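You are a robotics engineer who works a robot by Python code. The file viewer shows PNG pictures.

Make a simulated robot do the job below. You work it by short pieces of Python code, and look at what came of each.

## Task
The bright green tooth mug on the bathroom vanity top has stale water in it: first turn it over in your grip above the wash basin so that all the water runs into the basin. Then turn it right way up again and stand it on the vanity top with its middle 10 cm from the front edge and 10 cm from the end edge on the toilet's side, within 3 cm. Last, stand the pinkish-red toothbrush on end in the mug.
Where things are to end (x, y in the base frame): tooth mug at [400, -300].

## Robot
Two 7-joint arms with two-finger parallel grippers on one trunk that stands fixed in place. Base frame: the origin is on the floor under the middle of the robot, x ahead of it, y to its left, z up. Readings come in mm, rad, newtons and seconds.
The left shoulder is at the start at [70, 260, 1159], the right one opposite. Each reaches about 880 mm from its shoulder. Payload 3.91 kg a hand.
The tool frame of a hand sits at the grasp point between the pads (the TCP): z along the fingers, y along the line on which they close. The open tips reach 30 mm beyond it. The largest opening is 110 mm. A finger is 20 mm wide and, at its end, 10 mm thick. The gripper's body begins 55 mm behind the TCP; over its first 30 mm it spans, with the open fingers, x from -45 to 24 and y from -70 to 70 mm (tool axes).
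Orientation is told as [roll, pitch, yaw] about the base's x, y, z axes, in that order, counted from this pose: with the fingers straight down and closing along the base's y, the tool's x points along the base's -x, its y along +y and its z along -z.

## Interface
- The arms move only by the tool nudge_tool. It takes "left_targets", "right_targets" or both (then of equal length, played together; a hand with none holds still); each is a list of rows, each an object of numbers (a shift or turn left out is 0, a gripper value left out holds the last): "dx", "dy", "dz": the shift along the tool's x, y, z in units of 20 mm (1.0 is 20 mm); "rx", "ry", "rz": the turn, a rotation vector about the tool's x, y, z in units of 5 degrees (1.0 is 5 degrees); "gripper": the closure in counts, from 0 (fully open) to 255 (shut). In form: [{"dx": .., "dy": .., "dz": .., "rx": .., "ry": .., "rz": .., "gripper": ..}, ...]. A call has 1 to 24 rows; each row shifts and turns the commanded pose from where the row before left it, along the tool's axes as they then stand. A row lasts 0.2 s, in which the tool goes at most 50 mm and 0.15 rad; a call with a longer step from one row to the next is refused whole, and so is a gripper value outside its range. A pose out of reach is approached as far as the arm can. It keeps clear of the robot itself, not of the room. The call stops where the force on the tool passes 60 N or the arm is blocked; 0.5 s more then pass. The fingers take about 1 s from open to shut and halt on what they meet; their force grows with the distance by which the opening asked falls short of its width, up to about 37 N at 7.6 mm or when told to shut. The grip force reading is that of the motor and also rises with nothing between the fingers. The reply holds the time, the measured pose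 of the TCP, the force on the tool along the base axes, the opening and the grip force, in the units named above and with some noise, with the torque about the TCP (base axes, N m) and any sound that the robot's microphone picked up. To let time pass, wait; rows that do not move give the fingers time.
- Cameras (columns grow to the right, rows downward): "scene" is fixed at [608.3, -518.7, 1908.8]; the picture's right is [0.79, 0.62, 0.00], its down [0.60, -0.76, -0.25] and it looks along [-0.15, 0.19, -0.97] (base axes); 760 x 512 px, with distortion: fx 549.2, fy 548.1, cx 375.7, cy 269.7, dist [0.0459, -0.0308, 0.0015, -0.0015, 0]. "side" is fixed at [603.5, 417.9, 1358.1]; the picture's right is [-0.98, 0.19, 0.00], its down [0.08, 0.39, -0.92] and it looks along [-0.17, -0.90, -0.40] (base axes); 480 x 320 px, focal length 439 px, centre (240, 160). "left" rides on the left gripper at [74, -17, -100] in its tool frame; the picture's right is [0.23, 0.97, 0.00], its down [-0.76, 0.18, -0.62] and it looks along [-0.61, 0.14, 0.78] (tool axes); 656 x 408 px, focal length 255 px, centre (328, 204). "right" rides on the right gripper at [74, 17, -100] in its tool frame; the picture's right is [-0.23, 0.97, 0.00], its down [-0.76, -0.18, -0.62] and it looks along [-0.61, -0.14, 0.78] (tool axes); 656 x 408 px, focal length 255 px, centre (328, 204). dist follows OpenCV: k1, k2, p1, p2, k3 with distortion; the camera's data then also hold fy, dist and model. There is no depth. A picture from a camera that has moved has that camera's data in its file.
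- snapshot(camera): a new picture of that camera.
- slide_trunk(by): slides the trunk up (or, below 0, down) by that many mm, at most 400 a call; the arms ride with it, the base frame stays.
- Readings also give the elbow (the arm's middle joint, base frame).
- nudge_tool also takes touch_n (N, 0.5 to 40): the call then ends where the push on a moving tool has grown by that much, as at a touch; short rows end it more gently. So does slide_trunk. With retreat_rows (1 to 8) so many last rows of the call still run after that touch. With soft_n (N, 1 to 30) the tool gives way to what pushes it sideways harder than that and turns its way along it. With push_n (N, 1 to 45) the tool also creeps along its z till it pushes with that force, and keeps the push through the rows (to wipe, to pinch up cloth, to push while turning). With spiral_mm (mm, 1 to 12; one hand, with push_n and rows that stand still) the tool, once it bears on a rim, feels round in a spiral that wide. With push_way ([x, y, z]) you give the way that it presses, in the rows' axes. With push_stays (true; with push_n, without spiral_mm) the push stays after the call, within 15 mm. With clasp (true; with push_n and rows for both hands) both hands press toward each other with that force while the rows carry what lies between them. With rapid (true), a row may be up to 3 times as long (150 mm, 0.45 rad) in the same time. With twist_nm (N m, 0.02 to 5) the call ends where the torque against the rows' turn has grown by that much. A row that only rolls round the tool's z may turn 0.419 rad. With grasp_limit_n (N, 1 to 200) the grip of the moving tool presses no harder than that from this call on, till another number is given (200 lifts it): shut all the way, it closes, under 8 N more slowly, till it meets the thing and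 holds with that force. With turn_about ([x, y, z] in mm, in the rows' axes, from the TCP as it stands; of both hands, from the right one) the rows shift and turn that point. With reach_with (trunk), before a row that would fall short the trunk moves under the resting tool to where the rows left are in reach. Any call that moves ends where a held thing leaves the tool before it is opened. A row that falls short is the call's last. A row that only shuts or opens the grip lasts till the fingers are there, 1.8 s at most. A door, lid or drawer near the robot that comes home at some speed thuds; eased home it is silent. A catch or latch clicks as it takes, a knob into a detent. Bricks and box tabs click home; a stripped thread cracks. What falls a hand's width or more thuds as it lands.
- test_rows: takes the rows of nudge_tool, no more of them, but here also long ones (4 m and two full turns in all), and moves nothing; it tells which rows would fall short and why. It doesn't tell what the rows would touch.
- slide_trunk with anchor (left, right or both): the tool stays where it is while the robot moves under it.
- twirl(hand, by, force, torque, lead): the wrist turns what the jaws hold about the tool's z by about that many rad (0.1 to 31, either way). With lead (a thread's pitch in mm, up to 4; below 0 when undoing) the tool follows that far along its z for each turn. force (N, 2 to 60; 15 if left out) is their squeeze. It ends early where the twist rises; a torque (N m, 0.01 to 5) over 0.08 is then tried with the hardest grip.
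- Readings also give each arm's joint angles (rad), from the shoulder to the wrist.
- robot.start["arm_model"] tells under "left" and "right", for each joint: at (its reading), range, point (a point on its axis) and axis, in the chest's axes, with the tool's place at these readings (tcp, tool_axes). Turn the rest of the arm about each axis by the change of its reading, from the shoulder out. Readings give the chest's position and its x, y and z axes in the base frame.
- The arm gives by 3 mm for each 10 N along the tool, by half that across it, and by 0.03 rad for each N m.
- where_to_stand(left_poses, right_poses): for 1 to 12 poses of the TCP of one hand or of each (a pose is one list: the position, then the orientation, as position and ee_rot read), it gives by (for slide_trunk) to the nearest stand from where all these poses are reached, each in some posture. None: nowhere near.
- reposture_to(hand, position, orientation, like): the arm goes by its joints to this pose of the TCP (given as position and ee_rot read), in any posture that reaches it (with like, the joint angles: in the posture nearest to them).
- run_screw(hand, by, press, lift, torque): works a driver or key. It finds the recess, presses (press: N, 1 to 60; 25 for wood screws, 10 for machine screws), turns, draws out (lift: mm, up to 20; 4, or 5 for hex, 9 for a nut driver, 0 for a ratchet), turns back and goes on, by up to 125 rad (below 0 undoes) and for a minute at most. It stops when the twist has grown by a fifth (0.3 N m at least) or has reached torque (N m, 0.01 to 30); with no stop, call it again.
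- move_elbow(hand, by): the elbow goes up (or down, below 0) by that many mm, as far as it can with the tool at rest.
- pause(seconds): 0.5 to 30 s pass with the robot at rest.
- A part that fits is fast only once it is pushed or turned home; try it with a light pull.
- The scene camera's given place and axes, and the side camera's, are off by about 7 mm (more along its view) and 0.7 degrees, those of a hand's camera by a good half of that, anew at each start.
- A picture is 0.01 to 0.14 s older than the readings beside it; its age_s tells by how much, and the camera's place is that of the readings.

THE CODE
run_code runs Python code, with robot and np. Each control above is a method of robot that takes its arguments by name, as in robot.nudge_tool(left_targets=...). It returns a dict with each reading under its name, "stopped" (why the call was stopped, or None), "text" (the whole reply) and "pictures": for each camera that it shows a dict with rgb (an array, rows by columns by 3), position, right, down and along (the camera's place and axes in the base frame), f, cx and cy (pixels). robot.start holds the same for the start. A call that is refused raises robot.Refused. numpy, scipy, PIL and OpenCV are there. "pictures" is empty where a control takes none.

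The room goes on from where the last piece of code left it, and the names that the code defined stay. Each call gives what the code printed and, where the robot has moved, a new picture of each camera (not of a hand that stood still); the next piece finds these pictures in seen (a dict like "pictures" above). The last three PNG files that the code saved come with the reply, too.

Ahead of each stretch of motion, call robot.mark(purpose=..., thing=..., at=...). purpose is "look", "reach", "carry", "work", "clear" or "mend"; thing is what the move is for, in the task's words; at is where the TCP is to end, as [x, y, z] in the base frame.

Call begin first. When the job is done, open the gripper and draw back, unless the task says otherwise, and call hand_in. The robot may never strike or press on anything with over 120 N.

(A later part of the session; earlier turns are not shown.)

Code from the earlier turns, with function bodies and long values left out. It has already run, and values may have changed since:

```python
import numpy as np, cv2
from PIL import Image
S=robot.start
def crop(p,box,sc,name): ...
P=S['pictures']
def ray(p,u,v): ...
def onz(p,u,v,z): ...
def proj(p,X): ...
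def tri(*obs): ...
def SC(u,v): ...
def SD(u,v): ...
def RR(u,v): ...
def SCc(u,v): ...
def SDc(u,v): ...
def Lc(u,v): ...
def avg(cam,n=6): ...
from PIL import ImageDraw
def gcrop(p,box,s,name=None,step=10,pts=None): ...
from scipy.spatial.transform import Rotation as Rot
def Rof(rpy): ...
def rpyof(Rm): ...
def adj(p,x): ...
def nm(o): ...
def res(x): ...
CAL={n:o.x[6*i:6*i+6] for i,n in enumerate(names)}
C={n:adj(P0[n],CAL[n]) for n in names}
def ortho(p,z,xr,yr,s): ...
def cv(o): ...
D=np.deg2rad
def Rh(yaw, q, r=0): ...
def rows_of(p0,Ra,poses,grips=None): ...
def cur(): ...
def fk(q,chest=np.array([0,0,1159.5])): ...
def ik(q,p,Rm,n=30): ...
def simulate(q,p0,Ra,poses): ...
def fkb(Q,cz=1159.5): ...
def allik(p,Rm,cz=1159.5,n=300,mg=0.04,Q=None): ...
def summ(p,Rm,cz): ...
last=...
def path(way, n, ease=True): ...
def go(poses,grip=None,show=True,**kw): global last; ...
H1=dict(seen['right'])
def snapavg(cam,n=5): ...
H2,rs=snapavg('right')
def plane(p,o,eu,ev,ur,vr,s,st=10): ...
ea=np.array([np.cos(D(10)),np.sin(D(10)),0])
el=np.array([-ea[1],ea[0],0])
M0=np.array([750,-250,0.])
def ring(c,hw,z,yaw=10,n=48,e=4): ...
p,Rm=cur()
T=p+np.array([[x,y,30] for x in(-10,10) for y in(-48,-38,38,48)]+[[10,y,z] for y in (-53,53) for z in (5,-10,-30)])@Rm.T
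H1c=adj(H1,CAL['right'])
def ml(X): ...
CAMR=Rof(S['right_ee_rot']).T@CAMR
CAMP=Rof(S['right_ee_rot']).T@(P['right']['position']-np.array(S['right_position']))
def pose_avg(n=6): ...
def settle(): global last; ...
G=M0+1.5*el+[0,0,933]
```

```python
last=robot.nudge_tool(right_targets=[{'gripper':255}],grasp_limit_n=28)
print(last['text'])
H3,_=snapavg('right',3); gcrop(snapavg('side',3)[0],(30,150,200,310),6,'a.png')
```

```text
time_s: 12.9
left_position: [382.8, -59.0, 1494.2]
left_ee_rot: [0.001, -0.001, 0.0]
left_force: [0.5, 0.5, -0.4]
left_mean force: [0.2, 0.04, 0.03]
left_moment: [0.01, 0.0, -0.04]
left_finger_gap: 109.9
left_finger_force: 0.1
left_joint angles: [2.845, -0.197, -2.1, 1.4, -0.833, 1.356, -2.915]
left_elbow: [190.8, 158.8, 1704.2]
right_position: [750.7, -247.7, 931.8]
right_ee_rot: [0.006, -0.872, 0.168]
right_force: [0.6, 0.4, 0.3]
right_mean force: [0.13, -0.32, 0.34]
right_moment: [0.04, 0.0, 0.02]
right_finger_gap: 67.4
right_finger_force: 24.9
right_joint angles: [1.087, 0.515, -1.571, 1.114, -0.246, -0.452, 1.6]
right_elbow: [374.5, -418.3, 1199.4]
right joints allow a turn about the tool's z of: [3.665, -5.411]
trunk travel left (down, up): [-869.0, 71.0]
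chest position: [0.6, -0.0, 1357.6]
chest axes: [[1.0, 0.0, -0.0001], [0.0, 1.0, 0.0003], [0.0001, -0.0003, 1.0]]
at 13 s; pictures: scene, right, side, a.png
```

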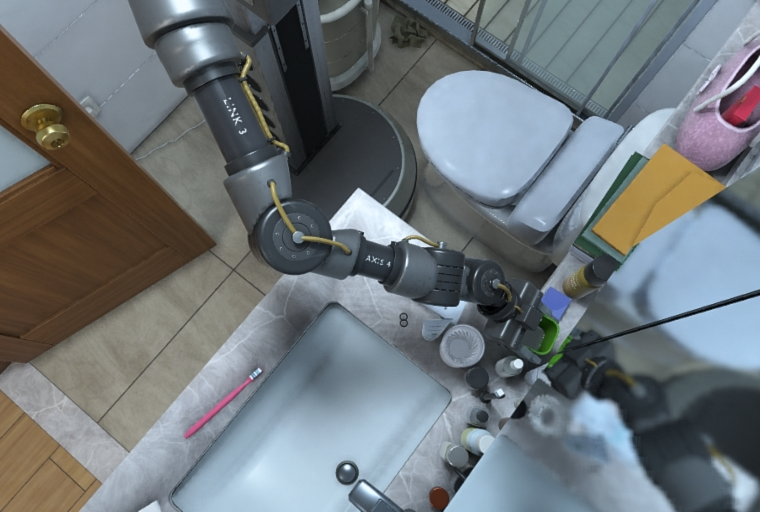

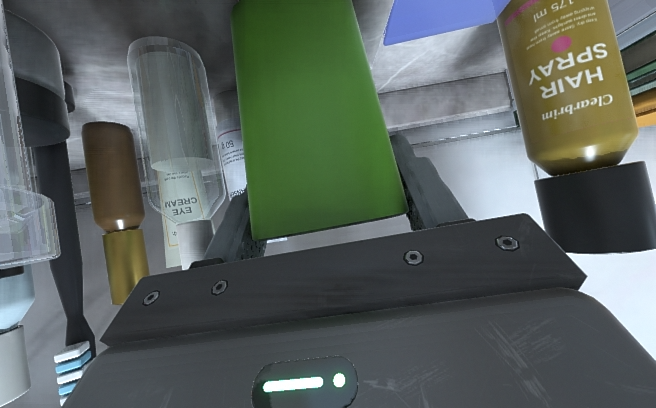

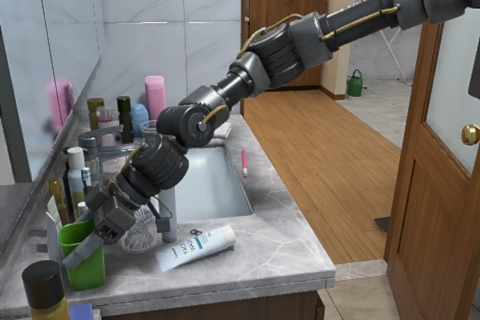

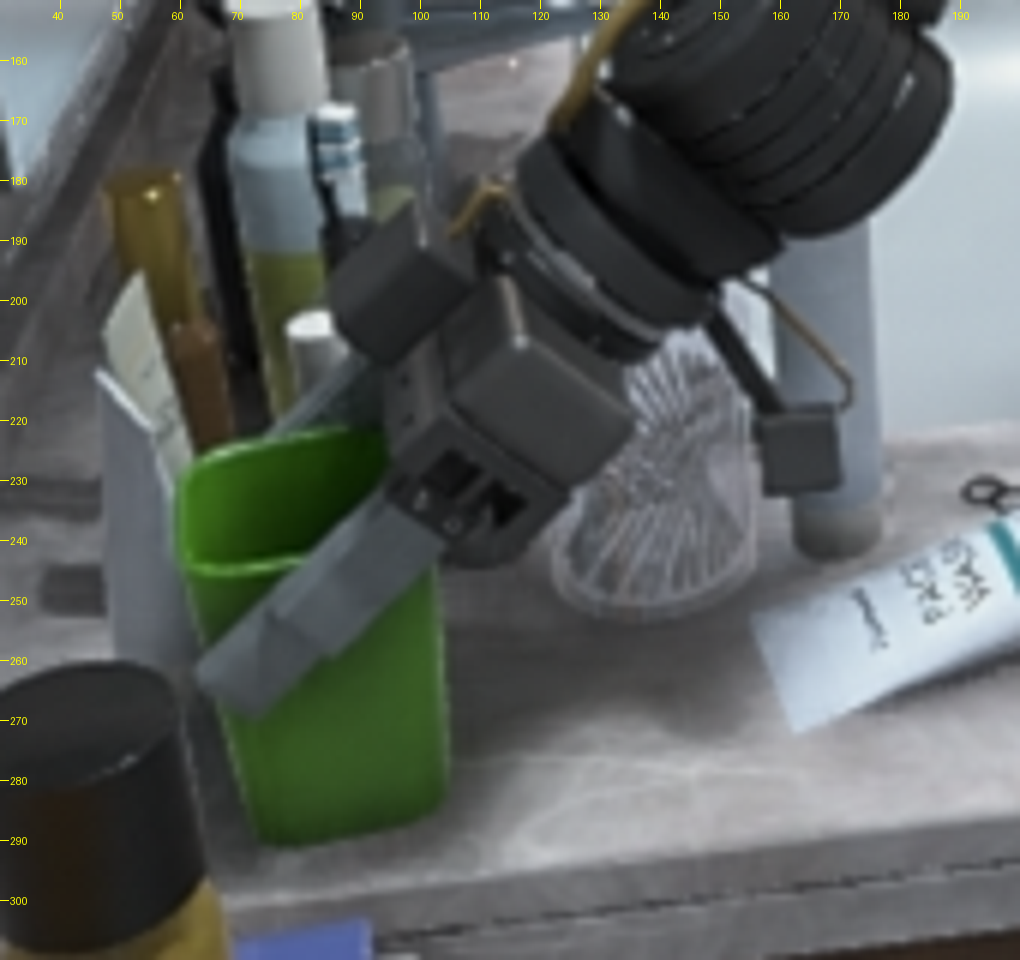

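```python
def setcmd(w):
    global last
    last=dict(last); last['right_position']=np.array(w[:3],float); last['right_ee_rot']=rpyof(Rh(*w[3:]))
GP=[750.2,-248.4,932.3,10,40,0]; setcmd(GP)
way=[GP,[746,-248,1000,10,40,0],[700,-256,1095,8,40,0],[600,-340,1140,-4,40,0],[552,-490,1095,-20,40,0],[545,-620,1000,-30,40,0],[545,-650,945,-30,40,0]]
ps=path(way,24); print(np.array([p for p,_ in ps]).round())
t=robot.test_rows(right_targets=rows_of(*cur(),ps))['text']; print(t)
if t.startswith('every'):
    robot.mark(purpose='carry',thing='tooth mug',at=[545,-650,945]); go(ps)
```

```text
[[ 750. -248.  941.]
 [ 749. -248.  959.]
 [ 747. -248.  986.]
 [ 742. -248. 1020.]
 [ 727. -250. 1056.]
 [ 709. -254. 1086.]
 [ 689. -260. 1104.]
 [ 664. -275. 1119.]
 [ 637. -297. 1131.]
 [ 613. -322. 1138.]
 [ 596. -346. 1140.]
 [ 584. -373. 1136.]
 [ 572. -402. 1128.]
 [ 563. -433. 1118.]
 [ 556. -463. 1106.]
 [ 552. -492. 1094.]
 [ 549. -521. 1080.]
 [ 548. -551. 1062.]
 [ 546. -579. 1041.]
 [ 545. -604. 1018.]
 [ 545. -625.  993.]
 [ 545. -639.  970.]
 [ 545. -646.  953.]
 [ 545. -650.  945.]]
every row is in reach
time_s: 18.9
right_position: [546.3, -647.8, 945.1]
right_ee_rot: [-0.004, -0.867, -0.519]
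right_force: [-0.5, 0.8, -1.7]
right_moment: [-0.01, -0.05, -0.02]
right_finger_gap: 67.3
right_finger_force: 24.8
right_joint angles: [0.915, 1.257, -1.595, 1.47, -0.11, -0.604, 1.958]
right_elbow: [188.2, -609.4, 1271.2]
right joints allow a turn about the tool's z of: [1.222, -5.236]
chest position: [0.3, -0.4, 1358.6] 
stopped None
at 19 s; pictures: scene, right, side
```

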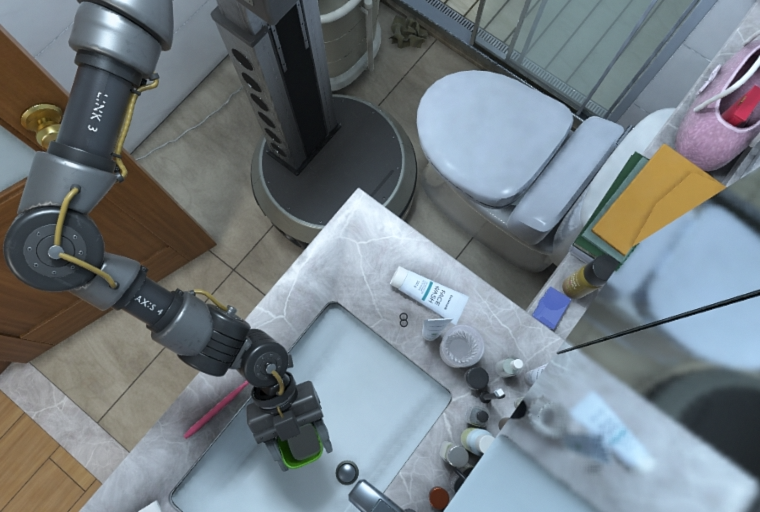

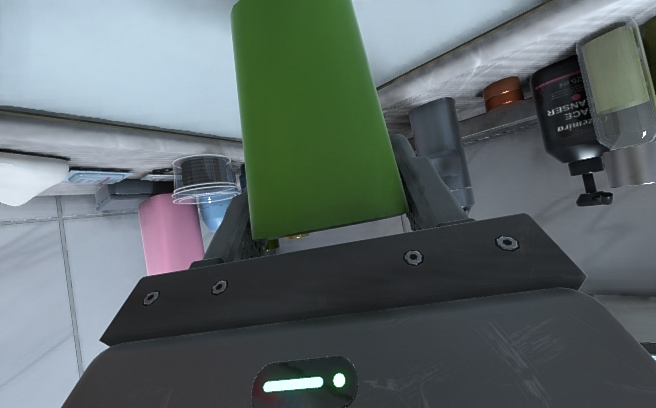

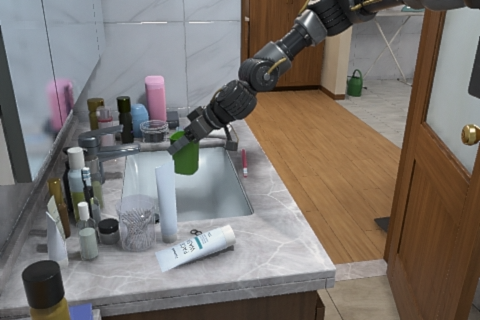

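```python
mU=Rh(10,40).T@[0,0,1.]; mF=Rh(10,40).T@ea
hand=np.array([[x,y,z] for x in(-24,24) for y in(-73,73) for z in(-55,-103)]+[[95,y,-110] for y in(0,35)]+[[80,y,-92] for y in(0,35)]+[[-45,0,-58],[-45,0,-100]])
w1=[[545,-650,945,-30,40,0],[545,-655,925,-30,39,-55],[545,-660,920,-30,34,-95],[545,-660,920,-30,26,-130]]
w2=[w1[-1],[545,-660,945,-30,12,-155],[548,-655,1000,-30,-8,-174],[552,-650,1075,-30,-32,-180]]
p1=path(w1,24); p2=path(w2,18)
for p,Rm in (p1+p2)[1::2]:
    g=Rm.T@[0,0,-1.]; Q,pt=allik(p,Rm,1358.5,n=60)
    print(p.round(),'tilt %.0f fwd %.0f'%(np.degrees(np.arccos(-g@mU)),np.degrees(np.arctan2(g@mF,g[1]))),'handmin %.0f'%(p+hand@Rm.T)[:,2].min(),'w6 %.0f w5 %.0f..%.0f elb %.0f'%(pt[0,5,2],pt[:,4,2].min(),pt[:,4,2].max(),pt[:,3,2].min()))
print(robot.test_rows(right_targets=rows_of(*cur(),(p1+p2)[1::2]))['text'])
```

```text
[ 545. -650.  943.] tilt 4 fwd 1 handmin 939 w6 1065 w5 1044..1128 elb 1018
[ 545. -651.  938.] tilt 12 fwd 5 handmin 930 w6 1060 w5 1041..1123 elb 1028
[ 545. -652.  933.] tilt 21 fwd 8 handmin 924 w6 1054 w5 1035..1122 elb 1018
[ 545. -654.  928.] tilt 31 fwd 12 handmin 913 w6 1049 w5 1032..1123 elb 1025
[ 545. -655.  925.] tilt 40 fwd 16 handmin 904 w6 1045 w5 1029..1119 elb 1017
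[ 545. -656.  923.] tilt 50 fwd 20 handmin 897 w6 1041 w5 1025..1115 elb 1018
[ 545. -658.  921.] tilt 59 fwd 24 handmin 893 w6 1035 w5 1020..1108 elb 1016
[ 545. -660.  920.] tilt 69 fwd 28 handmin 891 w6 1028 w5 1016..1100 elb 1023
[ 545. -660.  920.] tilt 78 fwd 33 handmin 885 w6 1022 w5 1010..1092 elb 1013
[ 545. -660.  920.] tilt 88 fwd 38 handmin 881 w6 1015 w5 1007..1082 elb 1011
[ 545. -660.  920.] tilt 96 fwd 43 handmin 880 w6 1007 w5 995..1069 elb 1009
[ 545. -660.  920.] tilt 99 fwd 46 handmin 880 w6 1003 w5 993..1062 elb 1008
[ 545. -660.  922.] tilt 103 fwd 48 handmin 882 w6 1000 w5 988..1054 elb 1008
[ 545. -660.  930.] tilt 111 fwd 53 handmin 889 w6 993 w5 981..1038 elb 1005
[ 545. -660.  942.] tilt 121 fwd 59 handmin 902 w6 986 w5 970..1022 elb 1003
[ 545. -659.  958.] tilt 130 fwd 66 handmin 919 w6 980 w5 959..995 elb 1002
[ 547. -657.  981.] tilt 140 fwd 74 handmin 934 w6 976 w5 952..986 elb 1001
[ 548. -655. 1006.] tilt 150 fwd 80 handmin 944 w6 973 w5 939..973 elb 1002
[ 550. -653. 1034.] tilt 159 fwd 85 handmin 959 w6 971 w5 933..973 elb 1006
[ 551. -651. 1062.] tilt 168 fwd 89 handmin 975 w6 973 w5 929..975 elb 1011
[ 552. -650. 1075.] tilt 172 fwd 90 handmin 984 w6 974 w5 929..976 elb 1014
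every row is in reach
at 19 s; pictures: scene, side
```

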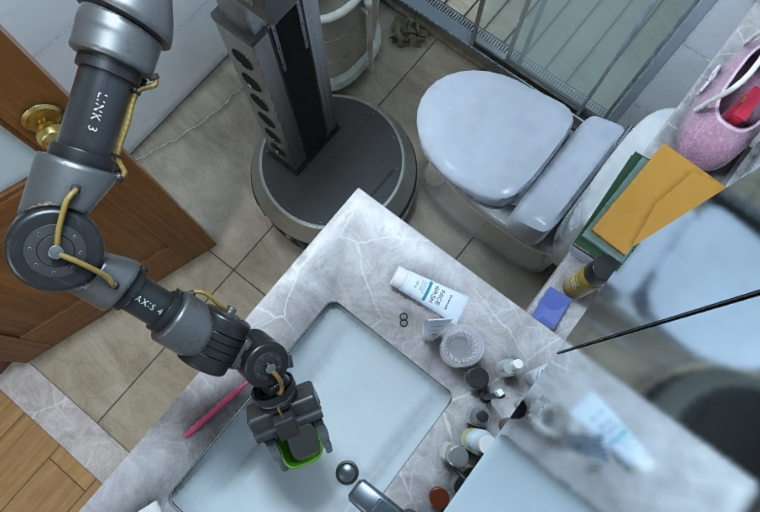

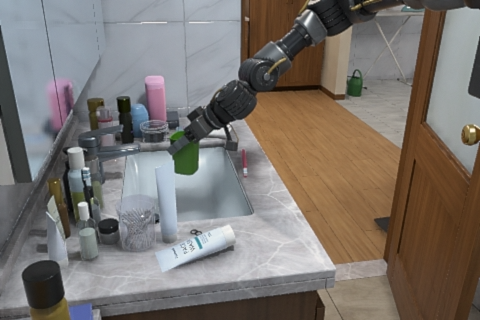

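```python
w1=[[545,-650,945,-30,40,0],[545,-655,925,-30,39,-55],[545,-660,920,-30,34,-95],[545,-660,920,-30,26,-130],[545,-660,926,-30,20,-142]]
setcmd(w1[0]); robot.mark(purpose='work',thing='tooth mug',at=[545,-660,926])
go(path(w1,24))
gcrop(snapavg('side',2)[0],(100,90,300,230),6,'a.png')
```

```text
time_s: 24.1
right_position: [544.7, -659.4, 927.4]
right_ee_rot: [-1.033, 0.834, 1.462]
right_force: [-0.3, 0.5, -0.1]
right_moment: [0.02, 0.01, 0.04]
right_finger_gap: 67.0
right_finger_force: 24.3
right_joint angles: [0.988, 1.107, -2.155, 1.302, 0.651, -0.744, -0.571]
right_elbow: [223.6, -589.0, 1239.7]
right joints allow a turn about the tool's z of: [6.283, -2.618]
chest position: [0.2, -0.1, 1358.5] 
stopped None
at 25 s; pictures: scene, right, side, a.png
```

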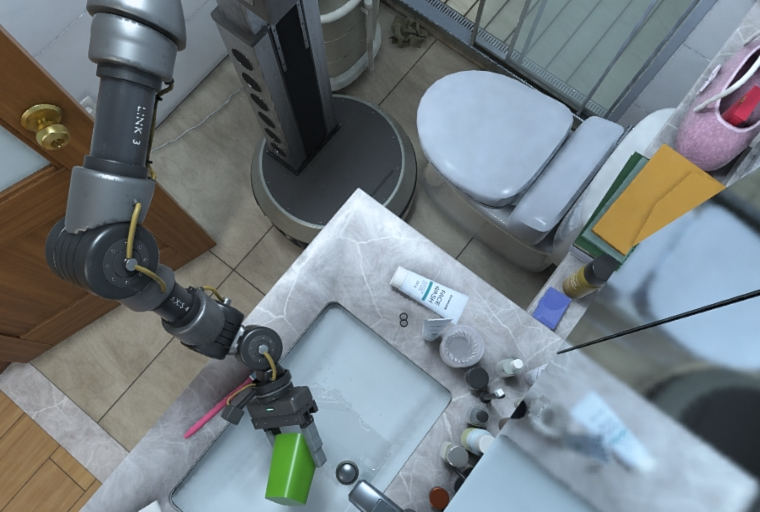

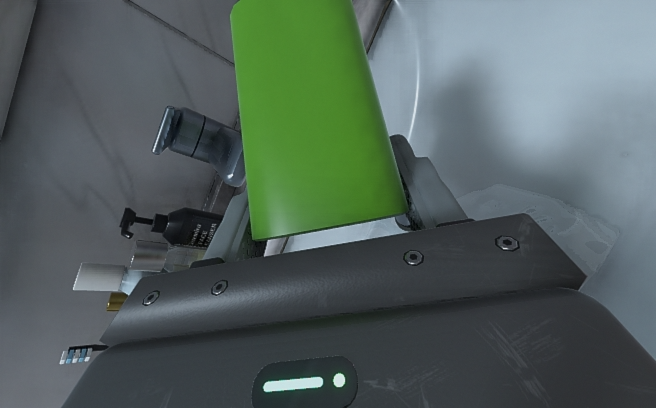

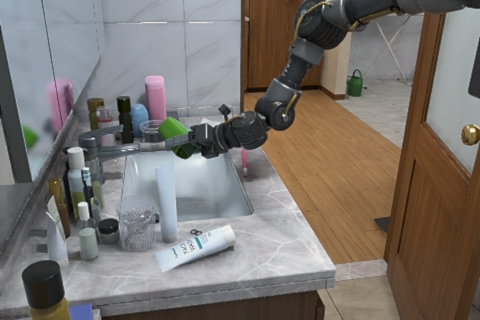

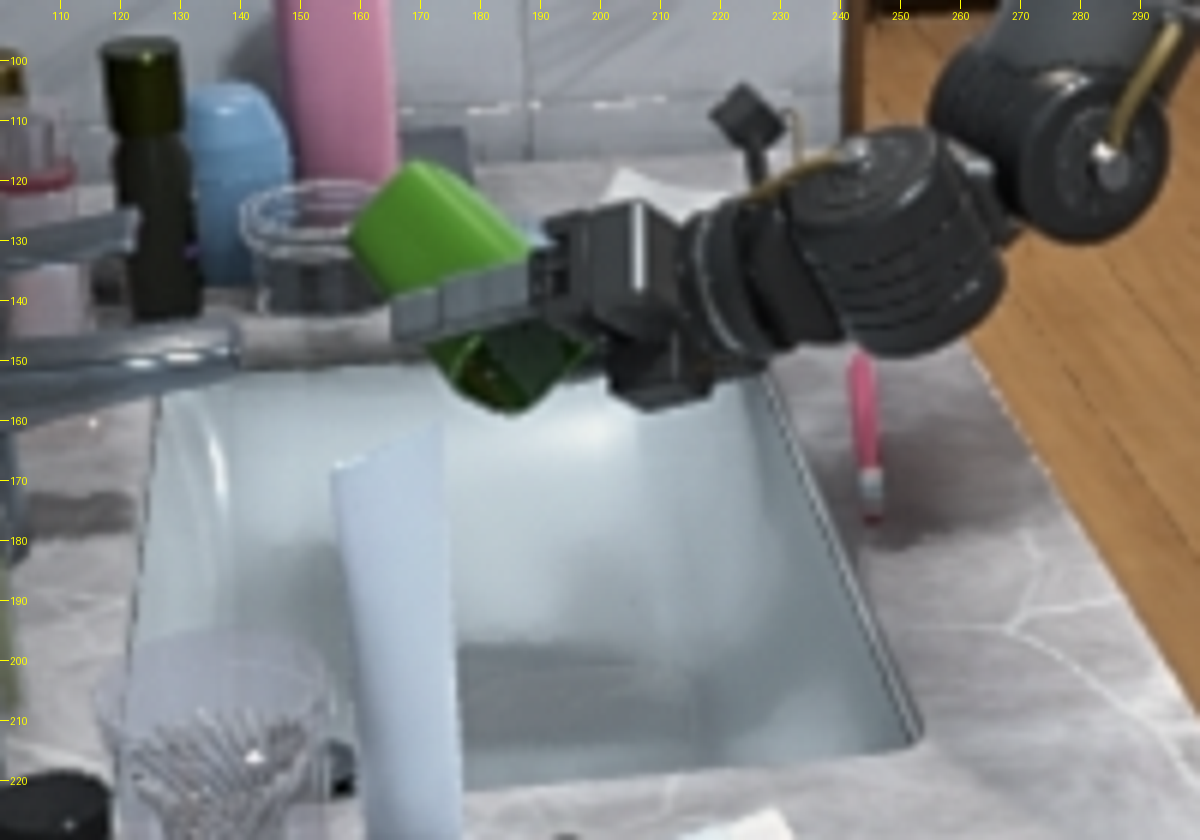

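```python
w2=[w1[-1],[545,-660,947,-30,11,-157],[548,-655,1000,-30,-8,-174],[552,-650,1075,-30,-32,-180]]
setcmd(w2[0]); ps=path(w2,16); ps+= [ps[-1]]*7
t=robot.test_rows(right_targets=rows_of(*cur(),ps))['text']; print(t)
if t.startswith('every'):
    robot.mark(purpose='work',thing='tooth mug',at=[552,-650,1075]); go(ps)
gcrop(snapavg('side',2)[0],(100,30,340,230),5,'a.png')
```

```text
every row is in reach
time_s: 30.4
right_position: [550.8, -649.9, 1078.0]
right_ee_rot: [-3.142, 1.016, -0.525]
right_force: [-0.6, -0.3, -0.1]
right_mean force: [0.06, -0.05, -0.44]
right_moment: [-0.04, -0.01, 0.02]
right_finger_gap: 67.0
right_finger_force: 23.8
right_joint angles: [0.44, 0.812, -1.162, 0.845, 1.459, -0.164, -1.892]
right_elbow: [201.7, -513.5, 1110.3]
right joints allow a turn about the tool's z of: [6.283, -1.047]
chest position: [0.3, -1.3, 1358.5] 
stopped None
at 30 s; pictures: scene, right, side, a.png
```

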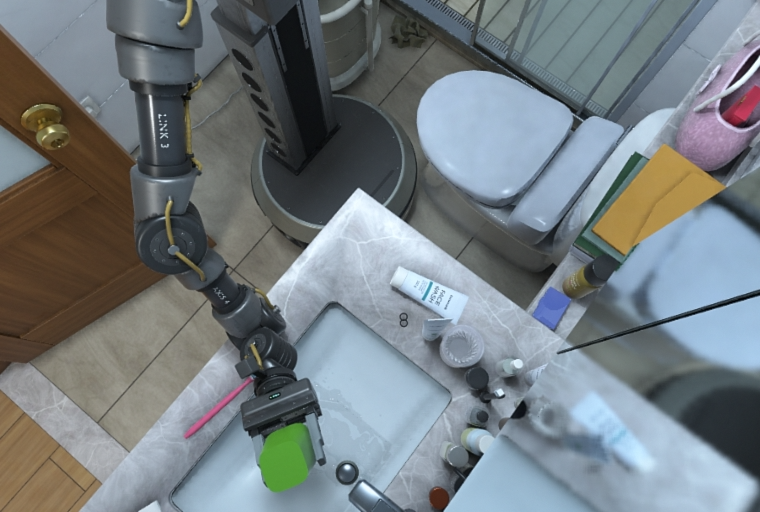

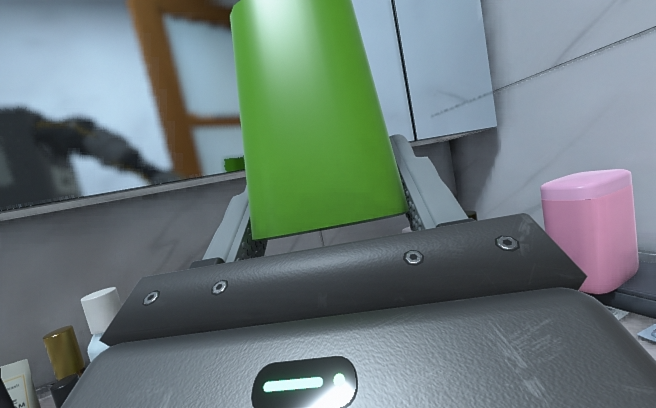

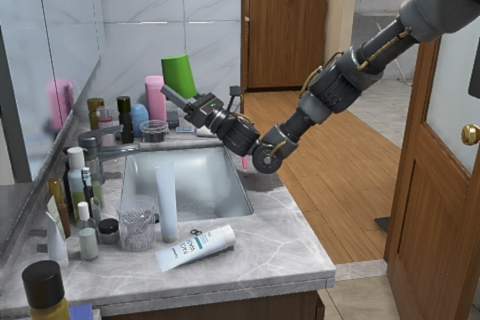

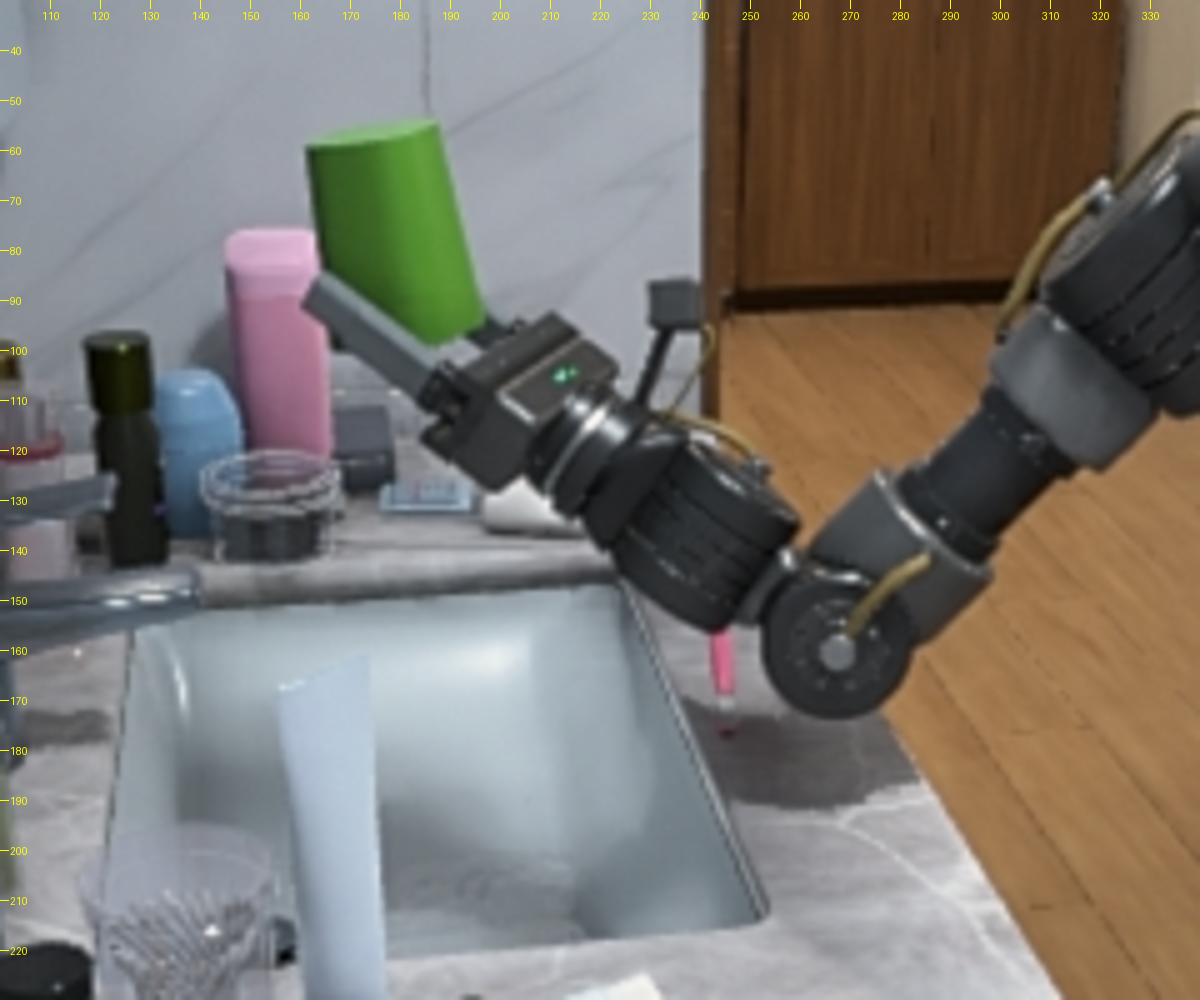

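```python
w3=[w2[-1],[545,-630,1045,-26,5,-125],[520,-565,1015,-14,32,-45],[465,-450,992,8,40,0],[412,-325,968,31,40,0],[401,-301,945,36.5,40,0]]
setcmd(w3[0]); ps=path(w3,36); rows=rows_of(*cur(),ps)
print(max(np.linalg.norm([r['rx'],r['ry'],r['rz']])*D(5) for r in rows),max(np.linalg.norm([r['dx'],r['dy'],r['dz']])*20 for r in rows))
for p,Rm in ps[1::3]:
    Q,pt=allik(p,Rm,1358.5,n=60); print(p.round(),'tilt %.0f'%np.degrees(np.arccos(np.clip((Rm@mU)[2],-1,1))),'handmin %.0f'%(p+hand@Rm.T)[:,2].min(),'w5 %.0f'%pt[:,4,2].min())
nxt=[([401,-301,932],Rh(36.5,40)),([380,-325,1010],Rh(40,45)),([380,-640,960],Rh(81.5,125)),([383,-665,880],Rh(81.5,125)),([390,-600,1050],Rh(81.5,100)),([400,-300,1110],Rh(81.5,35)),([400,-300,985],Rh(81.5,35))]
t=robot.test_rows(right_targets=rows_of(*cur(),ps[2::3]+nxt))['text']; print(t)
```

```text
0.1387420896956341 32.27769972006211
[ 552. -649. 1072.] tilt 168 handmin 985 w5 941
[ 550. -645. 1062.] tilt 149 handmin 988 w5 969
[ 547. -637. 1052.] tilt 127 handmin 982 w5 1005
[ 544. -627. 1042.] tilt 106 handmin 975 w5 1027
[ 539. -614. 1034.] tilt 85 handmin 977 w5 1046
[ 533. -598. 1027.] tilt 64 handmin 979 w5 1059
[ 525. -576. 1019.] tilt 45 handmin 983 w5 1064
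[ 512. -547. 1010.] tilt 26 handmin 991 w5 1064
[ 490. -501. 1002.] tilt 8 handmin 992 w5 1077
[ 462. -444.  991.] tilt 0 handmin 989 w5 1088
[ 427. -360.  978.] tilt 0 handmin 976 w5 1123
[ 403. -306.  951.] tilt 0 handmin 949 w5 1095
every row is in reach
at 30 s; pictures: scene, side
```

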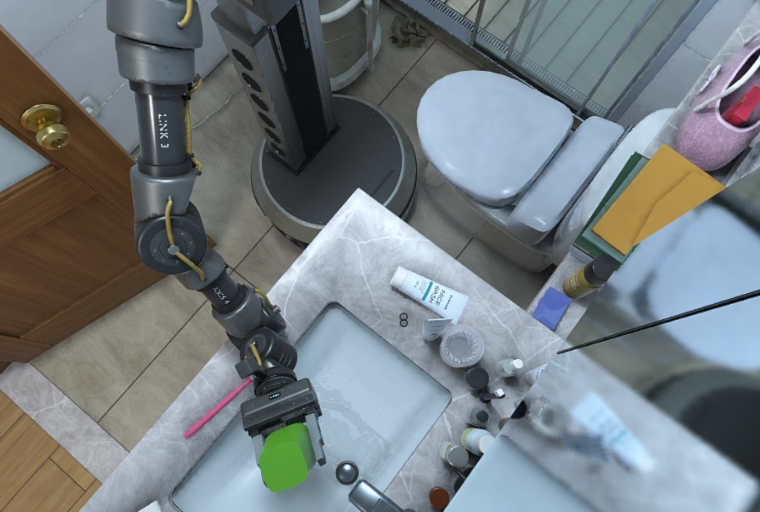

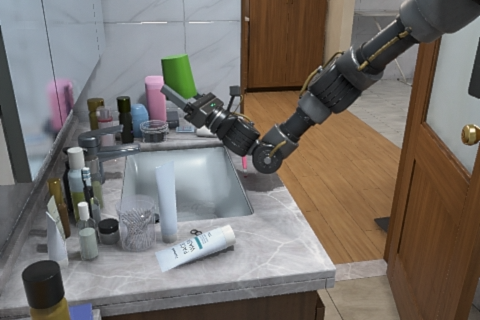

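```python
def setp(p,Rm):
    global last
    last=dict(last); last['right_position']=np.array(p,float); last['right_ee_rot']=rpyof(Rm)
robot.mark(purpose='carry',thing='tooth mug',at=[401,-301,932])
go(ps[:24],show=False); print(last['stopped'],last['right_position'],ps[23][0])
if last['stopped'] is None and np.linalg.norm(np.array(last['right_position'])-ps[23][0])<8:
    mid=last['pictures']; setp(*ps[23]); go(ps[24:])
gcrop(snapavg('side',2)[0],(170,140,370,310),6,'a.png')
gcrop(snapavg('scene',2)[0],(270,160,450,330),6,'b.png')
print(mid.keys())
```

```text
None [505.4, -534.3, 1008.6] [ 505.416 -533.731 1007.455]
time_s: 39.2
right_position: [400.5, -302.7, 946.8]
right_ee_rot: [0.001, -0.869, 0.634]
right_force: [-0.9, 1.0, -0.2]
right_moment: [-0.02, 0.0, -0.03]
right_finger_gap: 67.0
right_finger_force: 24.2
right_joint angles: [-0.073, 1.134, -0.634, 2.166, -0.223, -0.424, 0.93]
right_elbow: [82.5, -597.5, 1184.2]
right joints allow a turn about the tool's z of: [2.094, -3.84]
chest position: [0.3, -1.1, 1358.7] 
stopped None
dict_keys([])
at 39 s; pictures: scene, right, side, a.png, b.png
```

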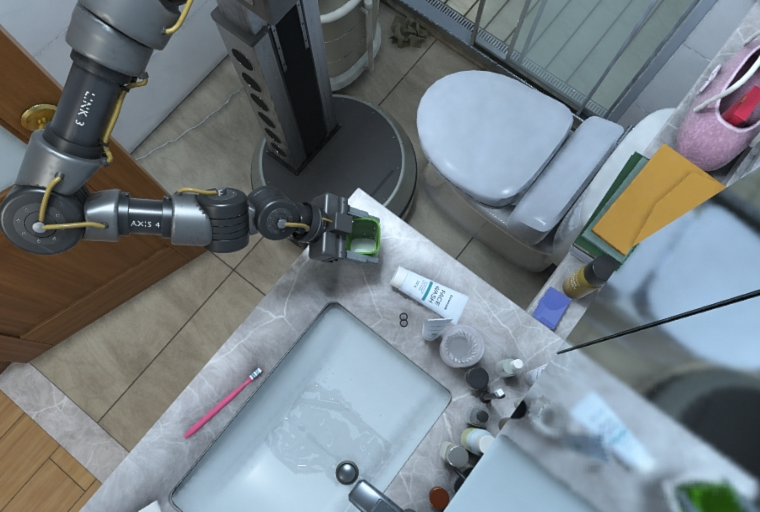

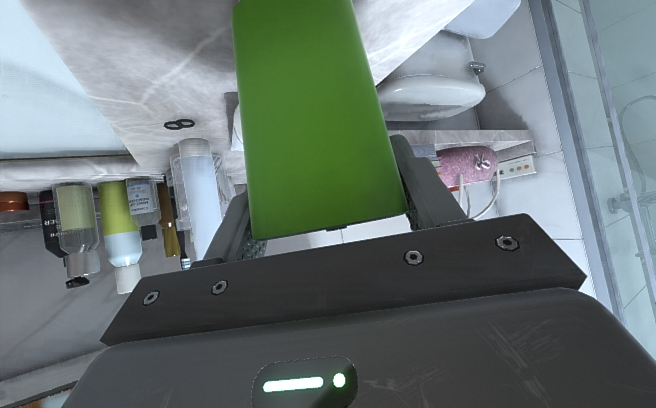

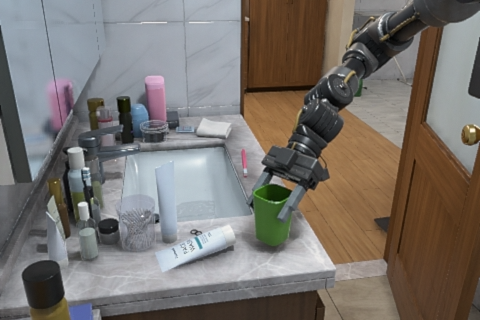

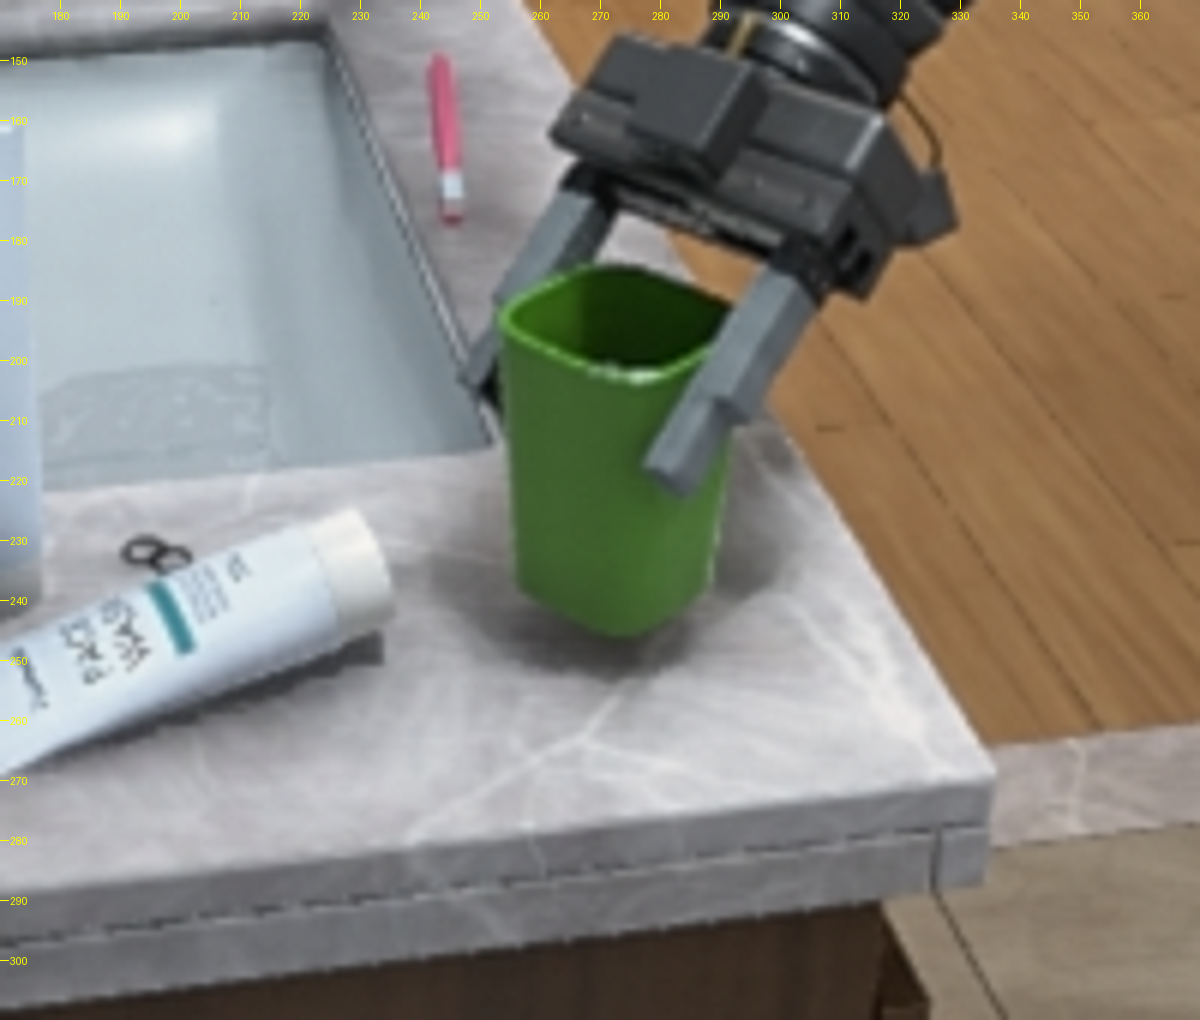

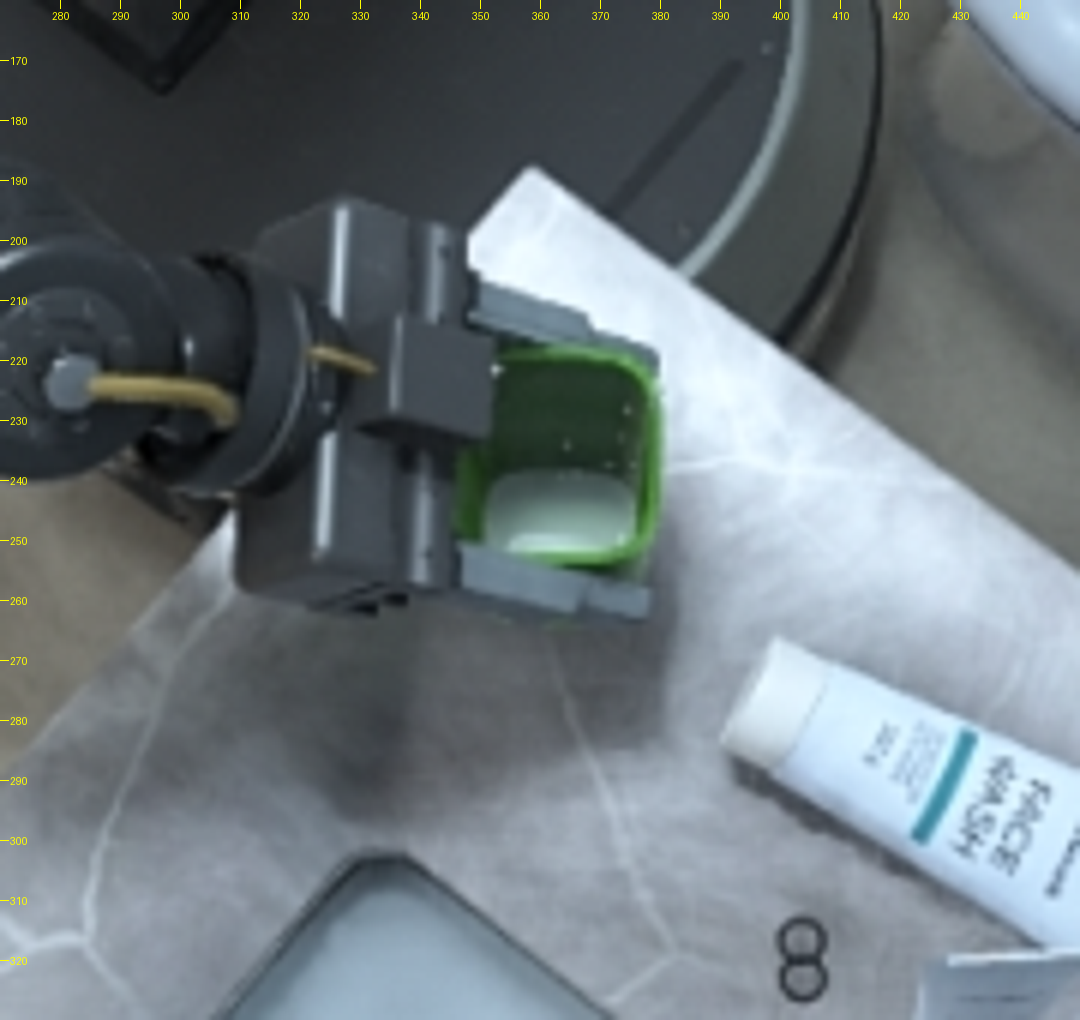

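```python
p,Rm=cur()
go([(np.array([p[0],p[1]+min(i+1,3)*0.5,z]),Rm) for i,z in enumerate([942,938,935,933.5,932.3,931.3,930.3,929.3,928.3])],touch_n=2.5)
```

```text
time_s: 41.1
right_position: [400.3, -298.8, 932.7]
right_ee_rot: [0.005, -0.869, 0.633]
right_force: [1.0, 0.3, 1.5]
right_moment: [0.02, -0.01, 0.02]
right_finger_gap: 67.0
right_finger_force: 23.9
right_joint angles: [-0.08, 1.101, -0.642, 2.131, -0.211, -0.414, 0.894]
right_elbow: [78.7, -590.7, 1171.2]
right joints allow a turn about the tool's z of: [2.094, -3.84]
chest position: [0.2, -1.1, 1358.6]
stopped in row 7 (right hand): the force on the tool changed by as much as was asked; the commanded pose now lies on the row's line, as far along as the tool got 
stopped stopped in row 7 (right hand): the force on the tool changed by as much as was asked; the commanded pose now lies on the row's line, as far along as the tool got
at 41 s; pictures: scene, right, side
```

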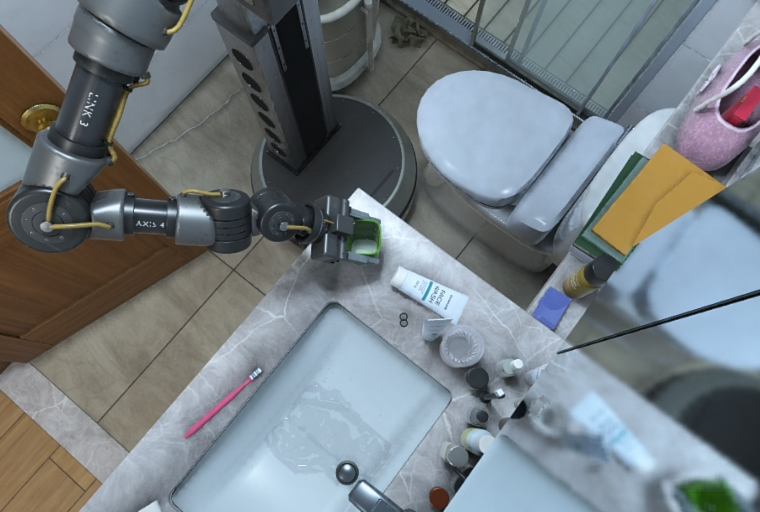

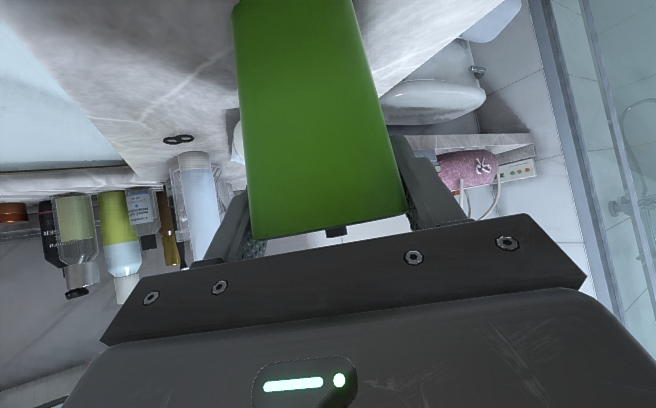

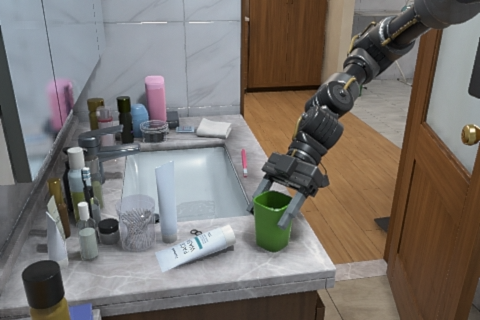

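```python
settle(); p,Rm=cur()
TAIL=np.array([363.5,-787,853.]); eb=np.array([np.cos(D(81.5)),np.sin(D(81.5)),0]); GB=TAIL+120*eb
up=[(p,Rm)]*3+path([[*p,36.5,40,0],[p[0]-8,p[1]-6,965,36.5,40,0],[p[0]-16,p[1]-14,995,37,41,0]],5)
w4=[[p[0]-16,p[1]-14,995,37,41,0],[380,-400,1020,48,56,0],[380,-600,990,75,98,0],[GB[0],GB[1],920,81.5,110,0]]
ps=path(w4,17)
t=robot.test_rows(right_targets=rows_of(p,Rm,up[3:]+ps))['text']; print(t)
if t.startswith('every'):
    robot.mark(purpose='clear',thing='tooth mug',at=list(map(float,w4[0][:3])))
    go(up,grip=42,show=False); print(last['stopped'],last['right_finger_gap'])
    if last['stopped'] is None:
        setcmd(w4[0]); robot.mark(purpose='reach',thing='pinkish-red toothbrush',at=[float(GB[0]),float(GB[1]),882])
        go(ps,grip=[42]*5+[172]*12)
```

```text
avg [ 398.574 -300.972  931.721] [-0.    -0.87   0.634] [0. 0. 0.]
every row is in reach
None 91.8
time_s: 47.4
right_position: [383.5, -665.7, 919.8]
right_ee_rot: [0.002, 0.351, 1.427]
right_force: [0.2, 0.5, -0.5]
right_moment: [-0.02, 0.0, 0.01]
right_finger_gap: 37.3
right_finger_force: 0.0
right_joint angles: [0.937, 1.258, -1.384, 1.401, -1.218, -0.45, 0.271]
right_elbow: [190.2, -611.9, 1279.5]
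right joints allow a turn about the tool's z of: [2.793, -3.316]
chest position: [-0.3, -0.3, 1358.9] 
stopped None
at 47 s; pictures: scene, right, side
```

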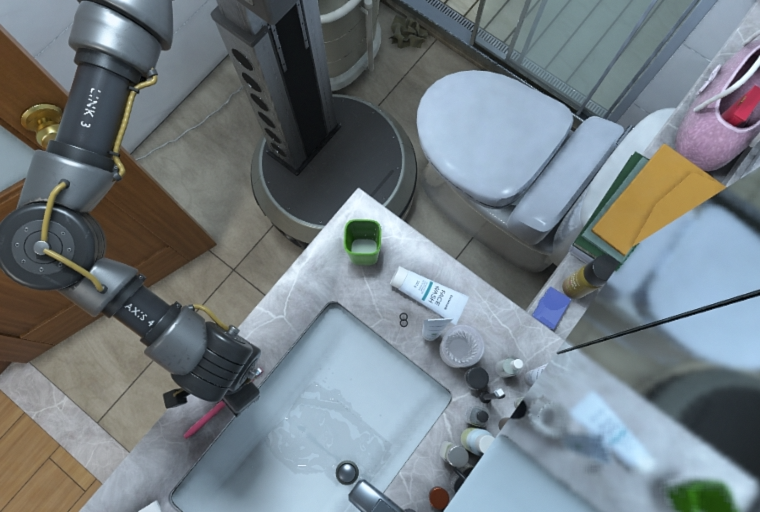

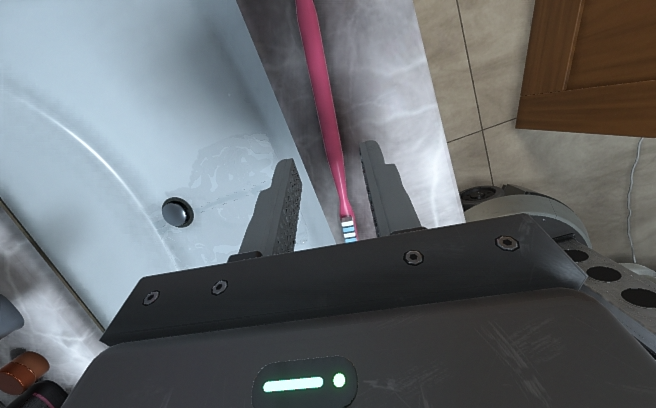

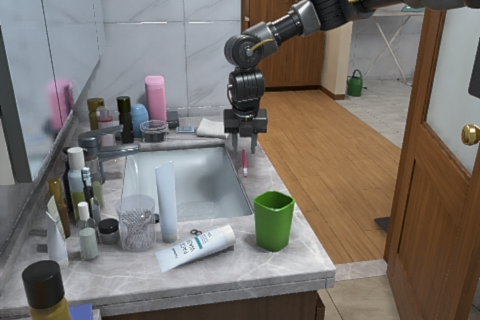

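```python
H4,_=snapavg('right',3); sc2,_=snapavg('scene',3); sd2,_=snapavg('side',3)
print(pose_avg(2)[:1])
lb=np.array([-eb[1],eb[0],0])
W=Image.new('RGB',(1400,1260))
for i,c in enumerate([H4,C['scene'],C['right']]): W.paste(plane(c,TAIL,eb,lb,(-10,190),(-30,30),7),(0,420*i))
W.save('a.png')
W=Image.new('RGB',(1440,720))
for i,c in enumerate([sc2,sd2]): W.paste(ortho(c,944,(340,460),(-360,-240),6),(720*i,0))
W.save('b.png')
W=Image.new('RGB',(1200,1200))
for i,c in enumerate([H4,C['right']]): W.paste(ortho(c,848,(280,430),(-800,-500),4),(0,600*i))
W.save('c.png')
```

```text
(array([ 383.079, -667.988,  920.441]),)
at 47 s; pictures: a.png, b.png, c.png
```

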